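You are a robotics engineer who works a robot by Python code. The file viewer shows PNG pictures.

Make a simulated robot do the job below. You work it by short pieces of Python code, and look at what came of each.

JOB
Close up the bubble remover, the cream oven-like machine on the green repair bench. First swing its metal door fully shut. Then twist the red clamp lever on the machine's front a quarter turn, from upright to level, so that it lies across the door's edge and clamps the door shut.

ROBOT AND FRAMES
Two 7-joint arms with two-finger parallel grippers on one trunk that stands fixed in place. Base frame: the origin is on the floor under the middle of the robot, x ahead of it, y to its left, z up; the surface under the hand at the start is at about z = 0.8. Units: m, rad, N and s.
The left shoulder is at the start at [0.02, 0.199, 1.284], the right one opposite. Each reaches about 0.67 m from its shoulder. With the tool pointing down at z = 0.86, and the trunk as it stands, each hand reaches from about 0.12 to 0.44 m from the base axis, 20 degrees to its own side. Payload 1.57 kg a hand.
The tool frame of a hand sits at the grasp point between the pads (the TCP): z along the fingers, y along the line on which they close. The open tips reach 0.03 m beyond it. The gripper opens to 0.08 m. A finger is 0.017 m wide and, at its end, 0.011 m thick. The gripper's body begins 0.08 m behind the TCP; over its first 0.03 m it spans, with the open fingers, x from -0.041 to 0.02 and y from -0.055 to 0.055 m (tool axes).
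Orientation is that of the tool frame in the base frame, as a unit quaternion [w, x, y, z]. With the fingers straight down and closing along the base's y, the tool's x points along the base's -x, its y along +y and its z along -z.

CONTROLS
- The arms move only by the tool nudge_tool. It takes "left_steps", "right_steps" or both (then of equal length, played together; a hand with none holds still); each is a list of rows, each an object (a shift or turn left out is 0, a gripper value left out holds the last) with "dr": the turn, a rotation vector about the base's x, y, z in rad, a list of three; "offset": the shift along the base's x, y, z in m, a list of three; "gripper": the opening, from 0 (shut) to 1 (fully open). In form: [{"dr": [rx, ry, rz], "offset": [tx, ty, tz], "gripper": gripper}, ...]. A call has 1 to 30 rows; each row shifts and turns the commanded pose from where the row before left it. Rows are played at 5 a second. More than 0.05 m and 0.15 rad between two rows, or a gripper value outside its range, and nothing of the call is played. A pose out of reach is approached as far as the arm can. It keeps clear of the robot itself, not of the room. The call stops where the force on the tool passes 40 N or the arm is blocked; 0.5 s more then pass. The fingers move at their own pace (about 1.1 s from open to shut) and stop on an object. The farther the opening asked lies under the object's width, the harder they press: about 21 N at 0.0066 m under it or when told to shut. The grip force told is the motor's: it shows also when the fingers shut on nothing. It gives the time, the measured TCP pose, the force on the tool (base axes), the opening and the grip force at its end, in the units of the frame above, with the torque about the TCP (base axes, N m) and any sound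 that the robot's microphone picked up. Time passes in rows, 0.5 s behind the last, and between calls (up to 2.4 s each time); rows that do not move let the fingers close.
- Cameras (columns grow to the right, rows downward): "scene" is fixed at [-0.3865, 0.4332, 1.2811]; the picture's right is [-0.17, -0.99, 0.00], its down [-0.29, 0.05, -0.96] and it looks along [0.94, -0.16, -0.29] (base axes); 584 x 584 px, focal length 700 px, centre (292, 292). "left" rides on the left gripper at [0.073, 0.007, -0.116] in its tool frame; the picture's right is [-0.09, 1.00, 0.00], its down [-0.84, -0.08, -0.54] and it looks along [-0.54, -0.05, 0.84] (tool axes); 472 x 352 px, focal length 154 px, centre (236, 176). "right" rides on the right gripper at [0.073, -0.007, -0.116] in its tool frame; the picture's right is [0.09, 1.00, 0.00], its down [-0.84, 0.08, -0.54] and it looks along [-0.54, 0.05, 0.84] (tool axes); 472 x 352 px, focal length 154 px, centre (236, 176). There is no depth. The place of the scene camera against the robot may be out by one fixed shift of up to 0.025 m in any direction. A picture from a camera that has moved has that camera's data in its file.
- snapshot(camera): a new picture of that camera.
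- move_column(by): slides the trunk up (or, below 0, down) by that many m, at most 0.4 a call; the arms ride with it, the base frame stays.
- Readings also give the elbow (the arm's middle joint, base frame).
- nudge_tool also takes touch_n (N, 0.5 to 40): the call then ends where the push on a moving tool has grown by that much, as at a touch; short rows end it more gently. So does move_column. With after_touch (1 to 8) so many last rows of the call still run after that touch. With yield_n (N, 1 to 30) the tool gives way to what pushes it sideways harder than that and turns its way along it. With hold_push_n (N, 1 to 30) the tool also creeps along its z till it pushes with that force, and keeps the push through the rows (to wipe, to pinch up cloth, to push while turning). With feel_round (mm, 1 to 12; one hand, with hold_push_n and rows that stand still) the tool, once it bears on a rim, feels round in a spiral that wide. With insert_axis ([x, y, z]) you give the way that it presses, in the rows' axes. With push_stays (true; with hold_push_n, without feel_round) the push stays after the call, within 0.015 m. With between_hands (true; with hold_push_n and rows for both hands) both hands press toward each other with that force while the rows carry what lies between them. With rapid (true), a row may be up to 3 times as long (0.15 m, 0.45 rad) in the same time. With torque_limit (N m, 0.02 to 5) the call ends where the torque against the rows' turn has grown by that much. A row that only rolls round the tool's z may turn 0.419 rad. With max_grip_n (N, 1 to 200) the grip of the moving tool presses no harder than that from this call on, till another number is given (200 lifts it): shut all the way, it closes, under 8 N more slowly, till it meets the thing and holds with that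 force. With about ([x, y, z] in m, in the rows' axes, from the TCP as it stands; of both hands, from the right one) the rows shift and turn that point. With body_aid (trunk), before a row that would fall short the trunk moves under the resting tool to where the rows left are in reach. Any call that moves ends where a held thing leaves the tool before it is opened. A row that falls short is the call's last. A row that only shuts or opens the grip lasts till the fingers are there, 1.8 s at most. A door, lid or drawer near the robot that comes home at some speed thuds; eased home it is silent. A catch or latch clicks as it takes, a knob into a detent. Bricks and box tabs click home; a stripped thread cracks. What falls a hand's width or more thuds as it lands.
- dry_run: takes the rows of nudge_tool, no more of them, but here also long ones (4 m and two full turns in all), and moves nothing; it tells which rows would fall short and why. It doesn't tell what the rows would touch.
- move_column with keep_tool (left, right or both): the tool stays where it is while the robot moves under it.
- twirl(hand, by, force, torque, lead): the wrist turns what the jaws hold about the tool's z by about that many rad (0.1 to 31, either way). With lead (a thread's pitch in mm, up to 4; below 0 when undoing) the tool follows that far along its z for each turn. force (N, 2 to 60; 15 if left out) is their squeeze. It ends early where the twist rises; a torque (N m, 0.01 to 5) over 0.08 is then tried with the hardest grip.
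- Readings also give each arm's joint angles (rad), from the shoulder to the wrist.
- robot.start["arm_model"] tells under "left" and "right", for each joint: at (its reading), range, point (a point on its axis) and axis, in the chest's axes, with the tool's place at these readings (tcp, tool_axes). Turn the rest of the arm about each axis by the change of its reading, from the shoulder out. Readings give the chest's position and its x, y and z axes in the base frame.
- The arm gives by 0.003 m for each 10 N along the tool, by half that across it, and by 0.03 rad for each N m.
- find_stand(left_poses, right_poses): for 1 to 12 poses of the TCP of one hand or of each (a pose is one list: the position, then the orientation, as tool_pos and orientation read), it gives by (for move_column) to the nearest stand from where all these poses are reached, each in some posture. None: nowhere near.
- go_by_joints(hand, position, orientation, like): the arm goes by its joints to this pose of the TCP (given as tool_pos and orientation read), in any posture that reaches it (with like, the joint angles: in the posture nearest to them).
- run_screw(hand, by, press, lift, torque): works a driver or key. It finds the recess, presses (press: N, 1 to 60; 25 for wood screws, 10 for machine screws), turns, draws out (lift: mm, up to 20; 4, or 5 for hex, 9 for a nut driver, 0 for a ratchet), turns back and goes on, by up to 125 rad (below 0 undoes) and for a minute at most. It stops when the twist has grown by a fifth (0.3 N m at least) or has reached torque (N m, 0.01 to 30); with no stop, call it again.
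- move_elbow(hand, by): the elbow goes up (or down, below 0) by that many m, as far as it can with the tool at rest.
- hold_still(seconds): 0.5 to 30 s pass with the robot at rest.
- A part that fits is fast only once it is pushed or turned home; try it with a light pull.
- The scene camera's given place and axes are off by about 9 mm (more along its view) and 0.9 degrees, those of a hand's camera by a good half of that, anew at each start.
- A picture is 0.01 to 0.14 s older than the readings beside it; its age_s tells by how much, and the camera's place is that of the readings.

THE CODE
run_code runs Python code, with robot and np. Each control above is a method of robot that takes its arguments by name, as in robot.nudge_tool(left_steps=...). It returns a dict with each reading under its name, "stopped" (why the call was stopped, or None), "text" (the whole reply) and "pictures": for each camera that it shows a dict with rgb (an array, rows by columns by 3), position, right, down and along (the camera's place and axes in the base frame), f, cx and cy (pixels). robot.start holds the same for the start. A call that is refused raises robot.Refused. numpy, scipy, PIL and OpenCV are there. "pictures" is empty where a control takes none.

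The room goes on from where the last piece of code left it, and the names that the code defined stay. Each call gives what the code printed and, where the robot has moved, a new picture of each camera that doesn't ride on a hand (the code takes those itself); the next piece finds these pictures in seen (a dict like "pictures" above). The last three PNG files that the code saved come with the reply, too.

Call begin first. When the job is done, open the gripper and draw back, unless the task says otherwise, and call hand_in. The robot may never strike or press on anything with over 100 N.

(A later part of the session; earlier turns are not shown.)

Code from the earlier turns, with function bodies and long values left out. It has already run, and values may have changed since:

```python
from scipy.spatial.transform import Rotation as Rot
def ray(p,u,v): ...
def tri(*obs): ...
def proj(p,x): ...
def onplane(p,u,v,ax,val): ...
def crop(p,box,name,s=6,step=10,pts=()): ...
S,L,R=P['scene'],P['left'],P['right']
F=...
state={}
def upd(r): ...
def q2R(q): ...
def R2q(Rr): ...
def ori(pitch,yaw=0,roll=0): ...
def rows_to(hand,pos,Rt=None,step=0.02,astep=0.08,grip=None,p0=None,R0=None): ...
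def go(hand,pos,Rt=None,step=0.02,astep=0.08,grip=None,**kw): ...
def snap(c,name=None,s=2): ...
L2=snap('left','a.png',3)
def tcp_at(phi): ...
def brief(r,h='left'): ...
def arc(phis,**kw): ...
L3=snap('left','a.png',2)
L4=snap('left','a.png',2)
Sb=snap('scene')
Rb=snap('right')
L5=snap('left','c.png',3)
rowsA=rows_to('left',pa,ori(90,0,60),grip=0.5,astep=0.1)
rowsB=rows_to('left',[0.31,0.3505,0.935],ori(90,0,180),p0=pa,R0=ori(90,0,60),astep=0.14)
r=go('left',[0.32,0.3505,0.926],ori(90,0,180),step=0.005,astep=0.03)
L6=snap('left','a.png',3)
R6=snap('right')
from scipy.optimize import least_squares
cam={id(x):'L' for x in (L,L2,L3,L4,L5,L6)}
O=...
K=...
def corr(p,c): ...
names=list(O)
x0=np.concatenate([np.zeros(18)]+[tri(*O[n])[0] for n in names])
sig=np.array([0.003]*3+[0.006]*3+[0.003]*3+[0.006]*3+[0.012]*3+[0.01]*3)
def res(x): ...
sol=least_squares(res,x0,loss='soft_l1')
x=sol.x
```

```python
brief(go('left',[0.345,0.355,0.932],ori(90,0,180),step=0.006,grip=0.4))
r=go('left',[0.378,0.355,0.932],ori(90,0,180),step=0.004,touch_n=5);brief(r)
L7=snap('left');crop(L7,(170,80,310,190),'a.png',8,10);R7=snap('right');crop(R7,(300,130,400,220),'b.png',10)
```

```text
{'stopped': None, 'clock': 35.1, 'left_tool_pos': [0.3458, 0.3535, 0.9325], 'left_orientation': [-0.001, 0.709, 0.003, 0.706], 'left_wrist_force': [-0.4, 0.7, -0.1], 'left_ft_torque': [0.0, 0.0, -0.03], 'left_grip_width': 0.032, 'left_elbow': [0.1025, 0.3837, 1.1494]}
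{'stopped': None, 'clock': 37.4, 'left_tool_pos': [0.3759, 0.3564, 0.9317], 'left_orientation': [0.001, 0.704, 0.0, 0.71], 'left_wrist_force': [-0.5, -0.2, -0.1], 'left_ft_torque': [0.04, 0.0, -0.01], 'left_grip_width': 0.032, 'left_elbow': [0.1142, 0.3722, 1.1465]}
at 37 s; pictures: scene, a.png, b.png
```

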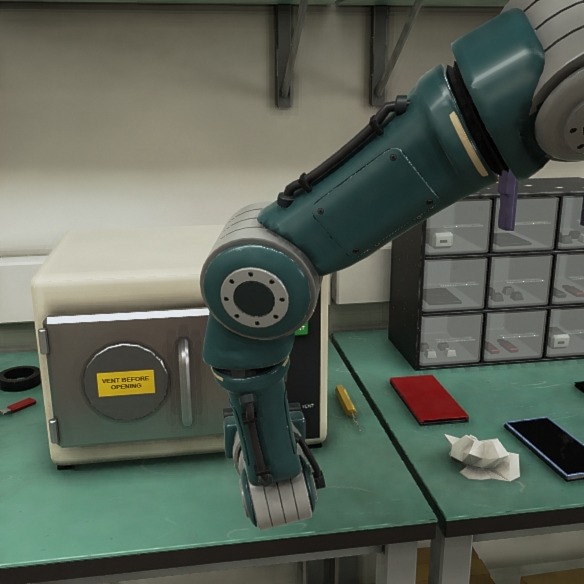

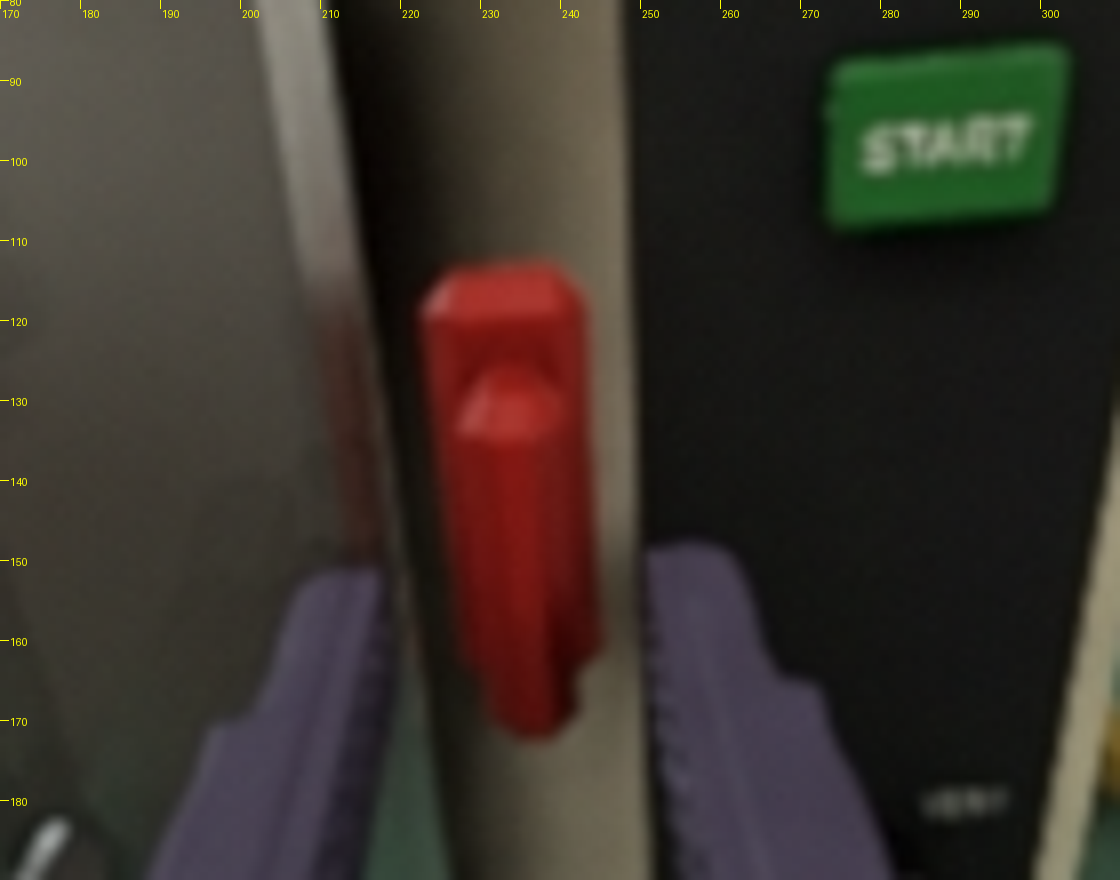

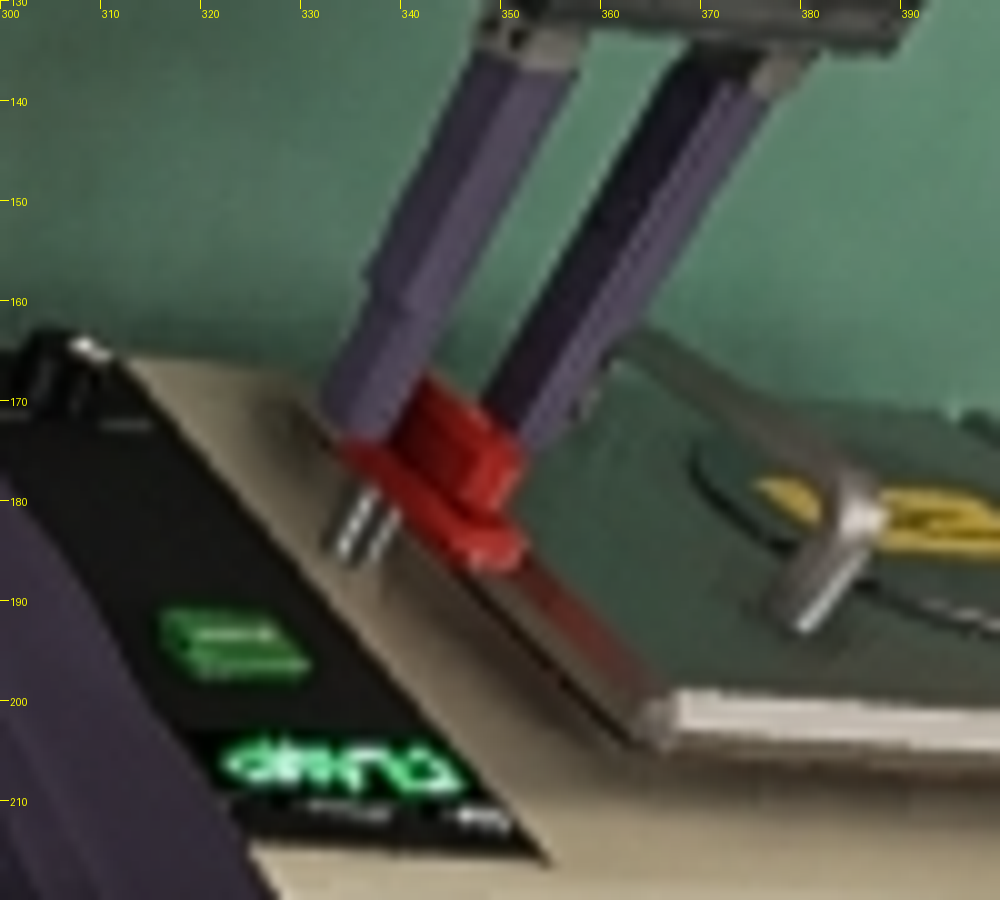

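```python
r=upd(robot.nudge_tool(left_steps=[{'offset':[0.001,-0.0003,0]}]*2+[{}]));brief(r)
r=upd(robot.nudge_tool(left_steps=[{'gripper':0.25},{'gripper':0.0},{},{},{}]));brief(r);print(r['left_grasp_force'])
def rollnow():
    Rm=q2R(state['left_orientation']).as_matrix();return np.degrees(np.arctan2(Rm[1,0],Rm[2,0]))
if abs(r['left_grip_width']-0.011)<0.005 and np.linalg.norm(r['left_wrist_force'])<10:
    r=upd(robot.nudge_tool(left_steps=[{'dr':[-np.radians(2.5),0,0]}]*8+[{}]*3,torque_limit=0.6));brief(r);print('roll',rollnow())
L8=snap('left','a.png',2);R8=snap('right');crop(R8,(300,130,400,220),'b.png',8)
```

```text
{'stopped': None, 'clock': 38.1, 'left_tool_pos': [0.3783, 0.3563, 0.9305], 'left_orientation': [0.001, 0.705, -0.001, 0.709], 'left_wrist_force': [-0.4, 0.5, 0.2], 'left_ft_torque': [-0.02, -0.03, 0.0], 'left_grip_width': 0.032, 'left_elbow': [0.1153, 0.3705, 1.1483]}
{'stopped': None, 'clock': 39.9, 'left_tool_pos': [0.3787, 0.354, 0.9309], 'left_orientation': [0.002, 0.705, -0.001, 0.71], 'left_wrist_force': [-0.7, -2.2, 0.8], 'left_ft_torque': [0.01, 0.0, 0.01], 'left_grip_width': 0.0122, 'left_elbow': [0.1153, 0.3705, 1.1483]}
  > left_mean force: [-0.23, -1.34, 0.51]
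  > right_mean force: [0.03, 0.21, -0.01]
21.4
{'stopped': None, 'clock': 42.2, 'left_tool_pos': [0.3789, 0.3559, 0.9319], 'left_orientation': [0.122, 0.694, 0.123, 0.699], 'left_wrist_force': [-1.2, -1.8, 0.4], 'left_ft_torque': [0.04, 0.1, 0.04], 'left_grip_width': 0.0122, 'left_elbow': [0.1134, 0.3709, 1.1442]}
  > left_mean force: [-0.25, -0.81, 0.88]
  > right_mean force: [0.13, 0.38, -0.11]
roll 19.950218756293317
at 42 s; pictures: scene, a.png, b.png
```

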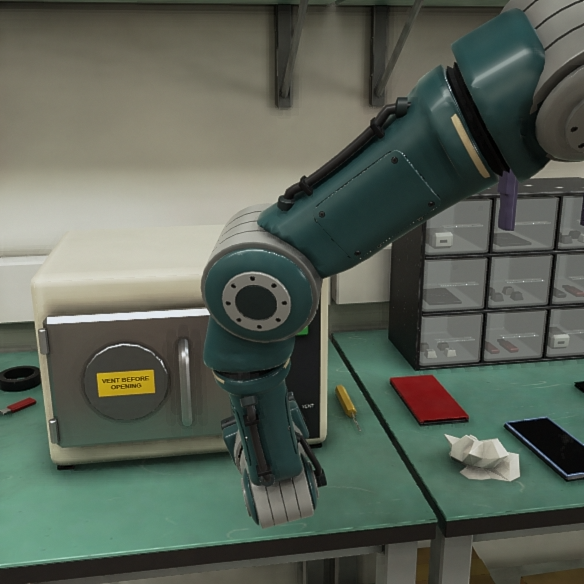

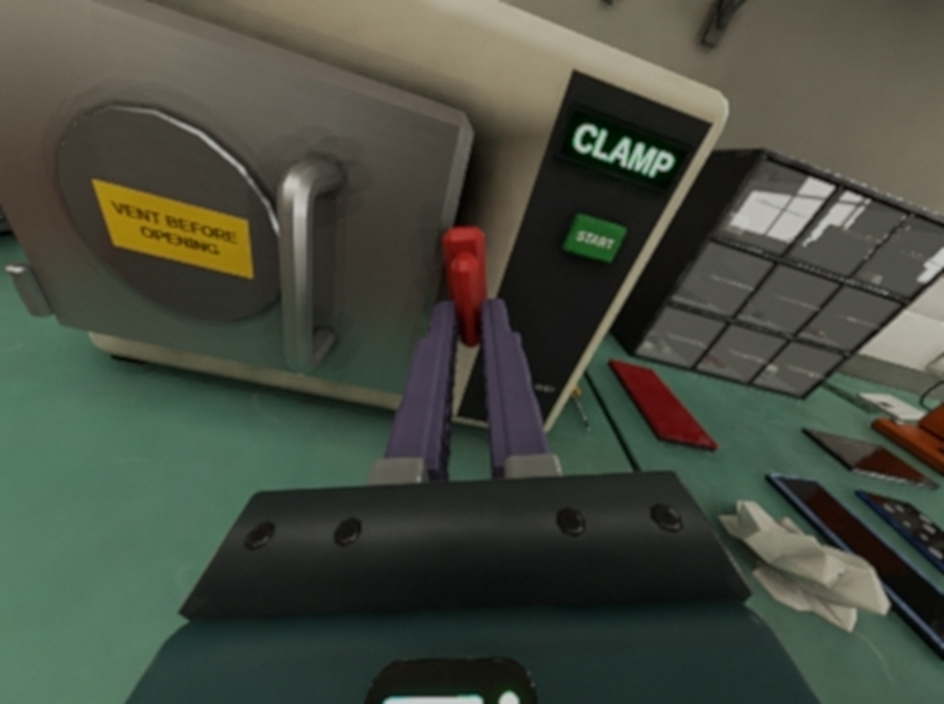

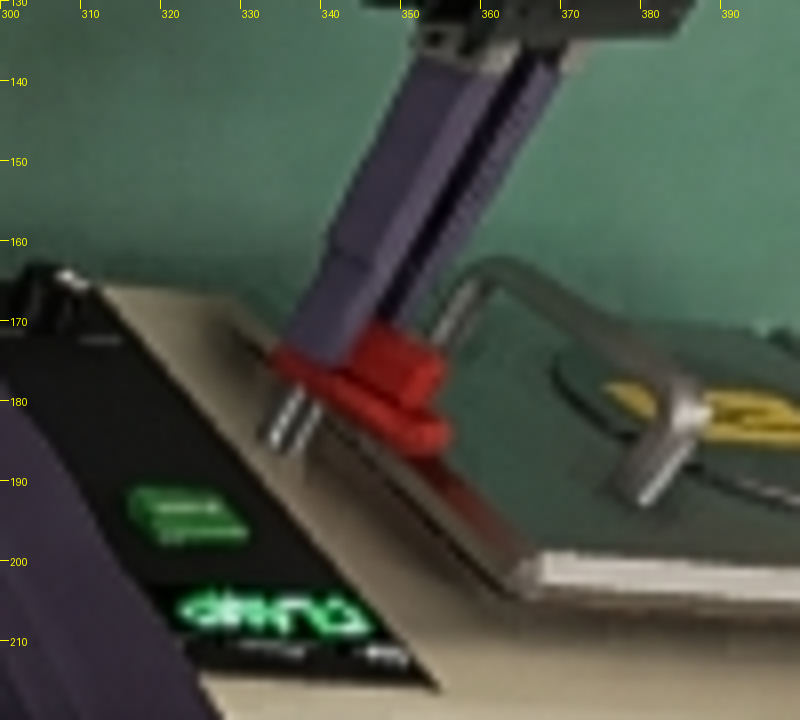

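```python
for tgt in (45,70,85,90):
    d=tgt-rollnow();n=max(2,int(np.ceil(d/2.5)))
    r=upd(robot.nudge_tool(left_steps=[{'dr':[-np.radians(d/n),0,0]}]*n+[{}]*3,torque_limit=0.5));brief(r);print('roll',rollnow())
    if r['stopped'] or np.linalg.norm(r['left_wrist_force'])>10:break
L9=snap('left','a.png',2);R9=snap('right');crop(R9,(300,130,400,220),'b.png',8)
```

```text
{'stopped': None, 'clock': 45.1, 'left_tool_pos': [0.3794, 0.3553, 0.9303], 'left_orientation': [0.27, 0.651, 0.273, 0.655], 'left_wrist_force': [1.7, 1.5, 0.6], 'left_ft_torque': [0.02, 0.03, 0.04], 'left_grip_width': 0.0122, 'left_elbow': [0.1075, 0.3707, 1.1445]}
  > left_mean force: [1.72, 2.5, 0.01]
  > right_mean force: [-0.14, -0.01, -0.01]
roll 45.15213641935357
{'stopped': None, 'clock': 47.8, 'left_tool_pos': [0.3782, 0.3566, 0.9314], 'left_orientation': [0.402, 0.579, 0.405, 0.583], 'left_wrist_force': [1.2, 2.9, -1.4], 'left_ft_torque': [0.04, 0.1, -0.02], 'left_grip_width': 0.0122, 'left_elbow': [0.1075, 0.3707, 1.1445]}
  > left_mean force: [2.87, 3.78, -0.77]
  > right_mean force: [0.11, 0.0, -0.01]
roll 69.55930664652125
{'stopped': None, 'clock': 49.9, 'left_tool_pos': [0.3782, 0.3567, 0.9309], 'left_orientation': [0.474, 0.521, 0.48, 0.523], 'left_wrist_force': [3.3, 4.1, -2.1], 'left_ft_torque': [0.03, -0.01, -0.05], 'left_grip_width': 0.0122, 'left_elbow': [0.108, 0.3728, 1.1437]}
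  > left_mean force: [3.15, 3.68, -1.44]
  > right_mean force: [0.33, -0.56, -0.23]
roll 84.84073017877299
{'stopped': None, 'clock': 51.2, 'left_tool_pos': [0.3791, 0.356, 0.9296], 'left_orientation': [0.498, 0.498, 0.503, 0.501], 'left_wrist_force': [2.7, 4.6, -2.1], 'left_ft_torque': [0.15, 0.0, -0.04], 'left_grip_width': 0.0122, 'left_elbow': [0.1111, 0.3751, 1.1452]}
  > left_mean force: [1.46, 5.07, -1.1]
  > right_mean force: [-0.06, 0.05, -0.05]
roll 90.11413486798087
at 51 s; pictures: scene, a.png, b.png
```

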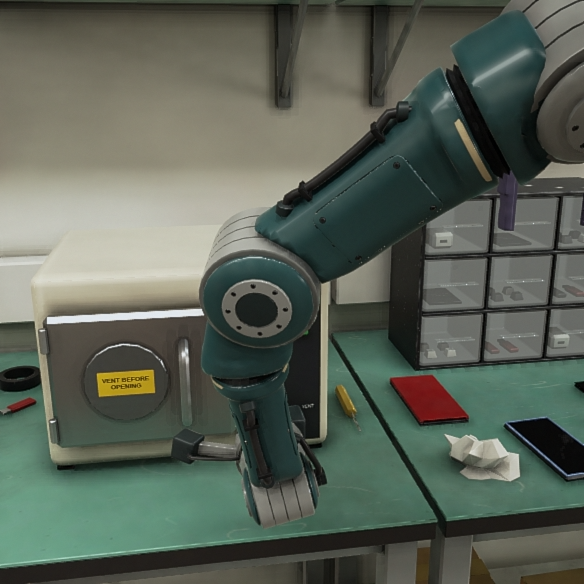

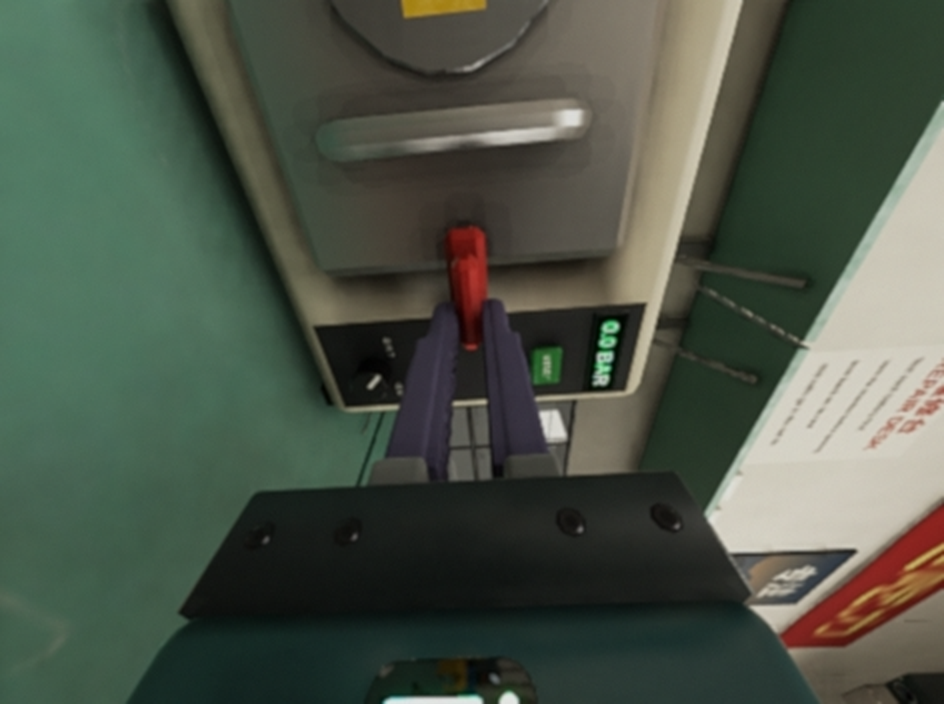

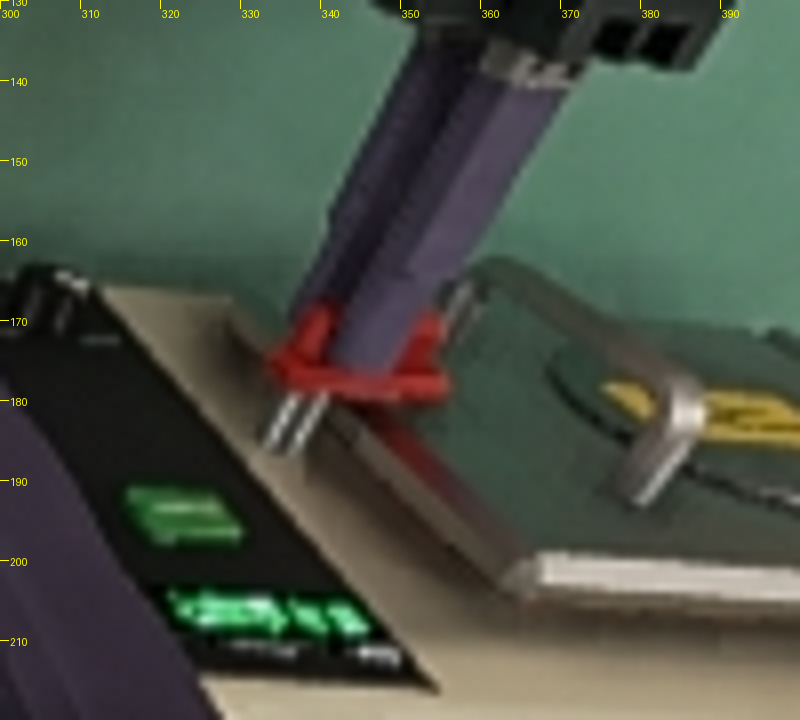

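```python
r=upd(robot.nudge_tool(left_steps=[{'gripper':0.45},{},{}]));brief(r)
r=upd(robot.nudge_tool(left_steps=[{'offset':[-0.008,0,0]}]*10,touch_n=6));brief(r)
if not r['stopped']:
    rows=rows_to('left',[0.27,0.36,1.12],ori(60,0,90),grip=1.0)
    t=robot.dry_run(left_steps=rows)['text'];print(t)
    if 'every row' in t:
        r=upd(robot.nudge_tool(left_steps=rows));brief(r)
r=upd(robot.hold_still(seconds=2))
Sc=snap('scene');crop(Sc,(20,260,340,490),'a.png',4,20);snap('left','b.png',2);R10=snap('right');crop(R10,(290,130,472,240),'c.png',6)
```

```text
{'stopped': None, 'clock': 52.8, 'left_tool_pos': [0.3791, 0.356, 0.9295], 'left_orientation': [0.498, 0.498, 0.503, 0.501], 'left_wrist_force': [-0.9, 0.2, 0.6], 'left_ft_torque': [-0.02, 0.01, 0.0], 'left_grip_width': 0.0361, 'left_elbow': [0.1111, 0.3751, 1.1452]}
  > left_mean force: [0.03, 0.0, -0.26]
  > right_mean force: [0.01, 0.12, -0.16]
{'stopped': None, 'clock': 56.4, 'left_tool_pos': [0.2997, 0.357, 0.9323], 'left_orientation': [0.501, 0.497, 0.5, 0.503], 'left_wrist_force': [0.0, 0.8, 0.0], 'left_ft_torque': [-0.03, 0.02, -0.04], 'left_grip_width': 0.0361, 'left_elbow': [0.0744, 0.3897, 1.1494]}
left hand would fall short: row 10 (row 10: joint 4 at its end (1 is at the shoulder); short by 0.017 m and 0.052 rad; the last pose is in reach with the trunk moved by 0.05 m; with body_aid the robot looks for a place from which the rows are in reach)
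at 58 s; pictures: scene, a.png, b.png, c.png
```

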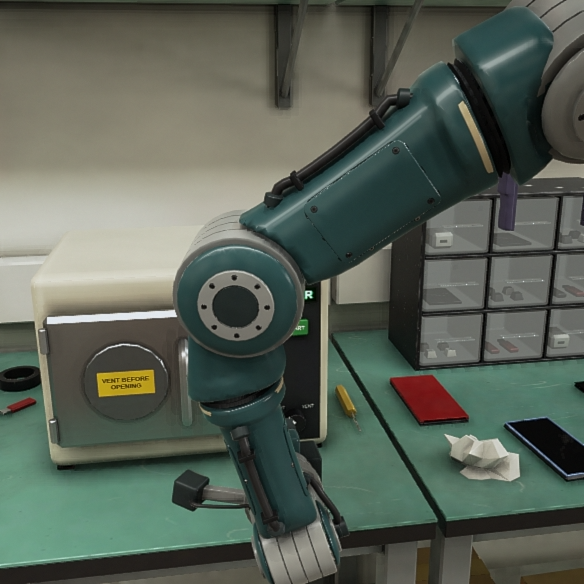

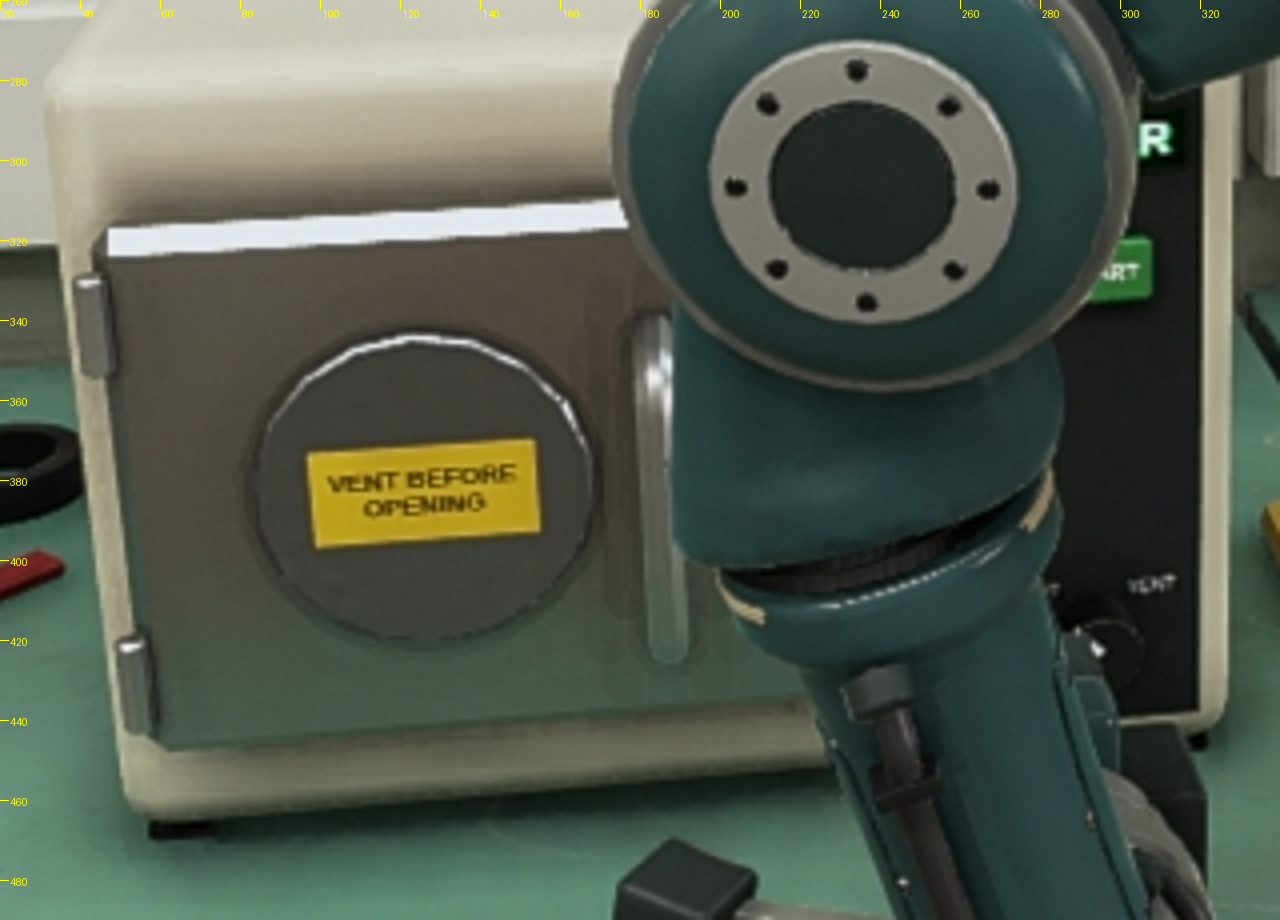

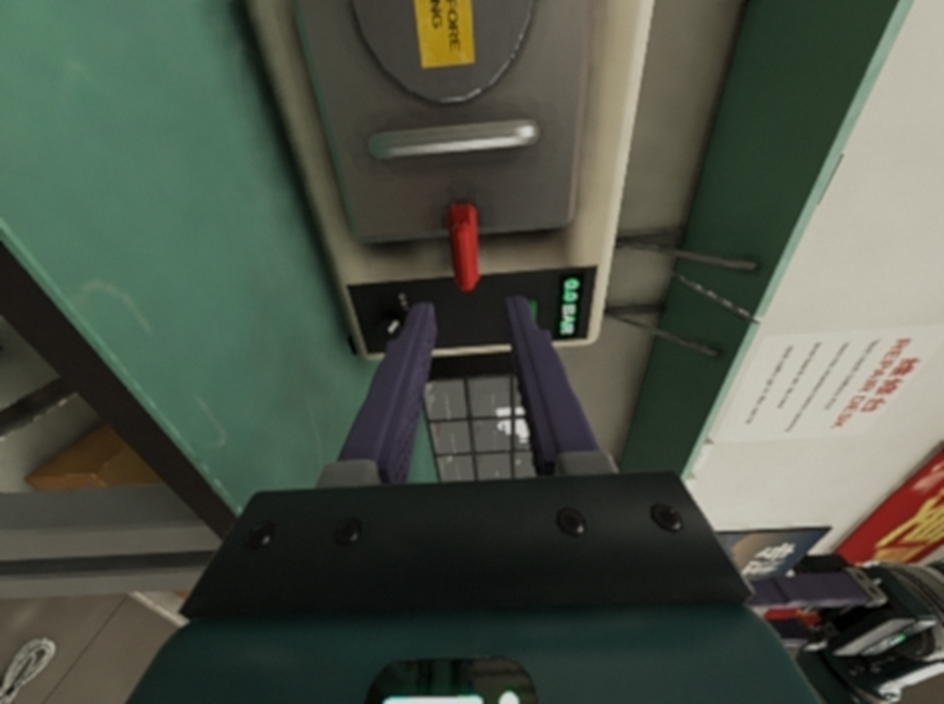

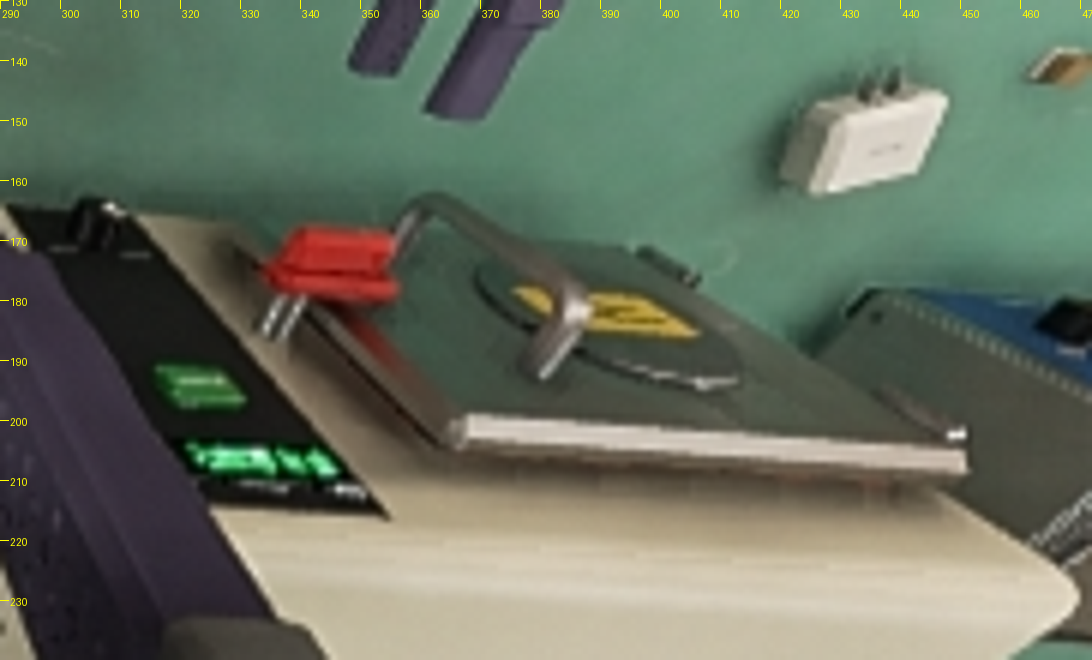

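```python
for pos,o in (([0.28,0.42,1.13],ori(30,0,90)),([0.28,0.48,1.11],ori(45,0,90)),([0.28,0.45,1.08],ori(60,0,90))):
    rows=rows_to('left',pos,o,grip=1.0)
    t=robot.dry_run(left_steps=rows)['text'];print(t)
    if 'every row' in t:
        r=upd(robot.nudge_tool(left_steps=rows));brief(r);break
r=upd(robot.hold_still(seconds=1))
Sc=snap('scene');crop(Sc,(20,260,340,490),'a.png',4,20)
```

```text
every row is in reach
{'stopped': None, 'clock': 63.8, 'left_tool_pos': [0.2778, 0.418, 1.1301], 'left_orientation': [0.183, 0.682, 0.684, 0.182], 'left_wrist_force': [0.9, 0.3, -0.1], 'left_ft_torque': [-0.03, 0.02, -0.01], 'left_grip_width': 0.0797, 'left_elbow': [-0.0281, 0.423, 1.2134]}
at 65 s; pictures: scene, a.png
```

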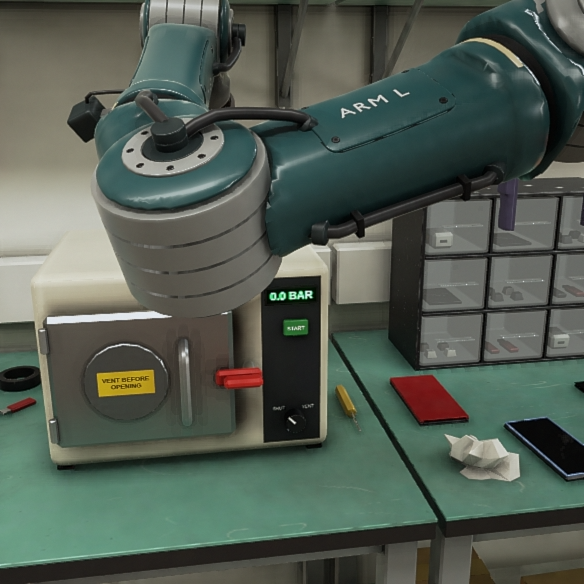

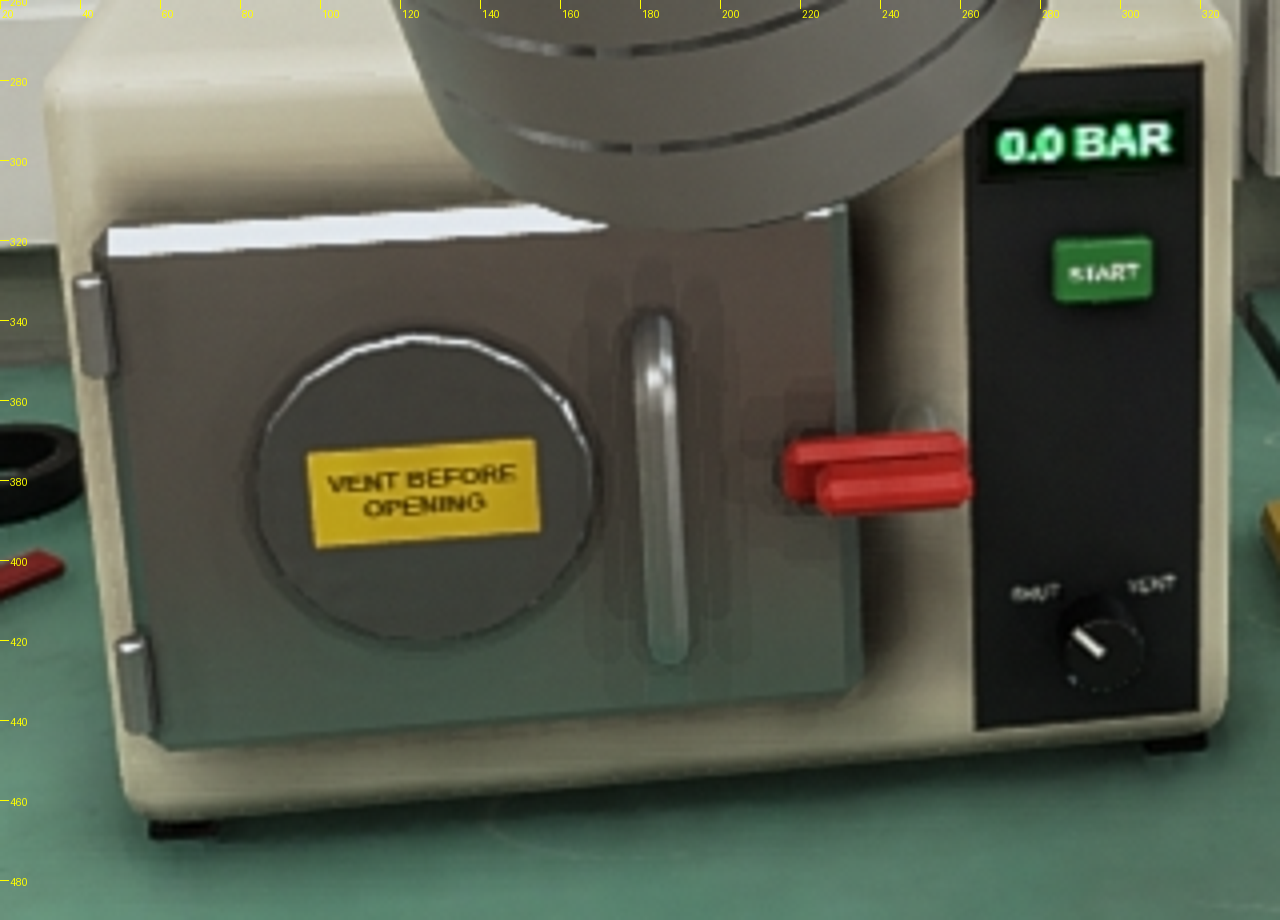

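Request:
hand_in()

```text
Handed in.
```

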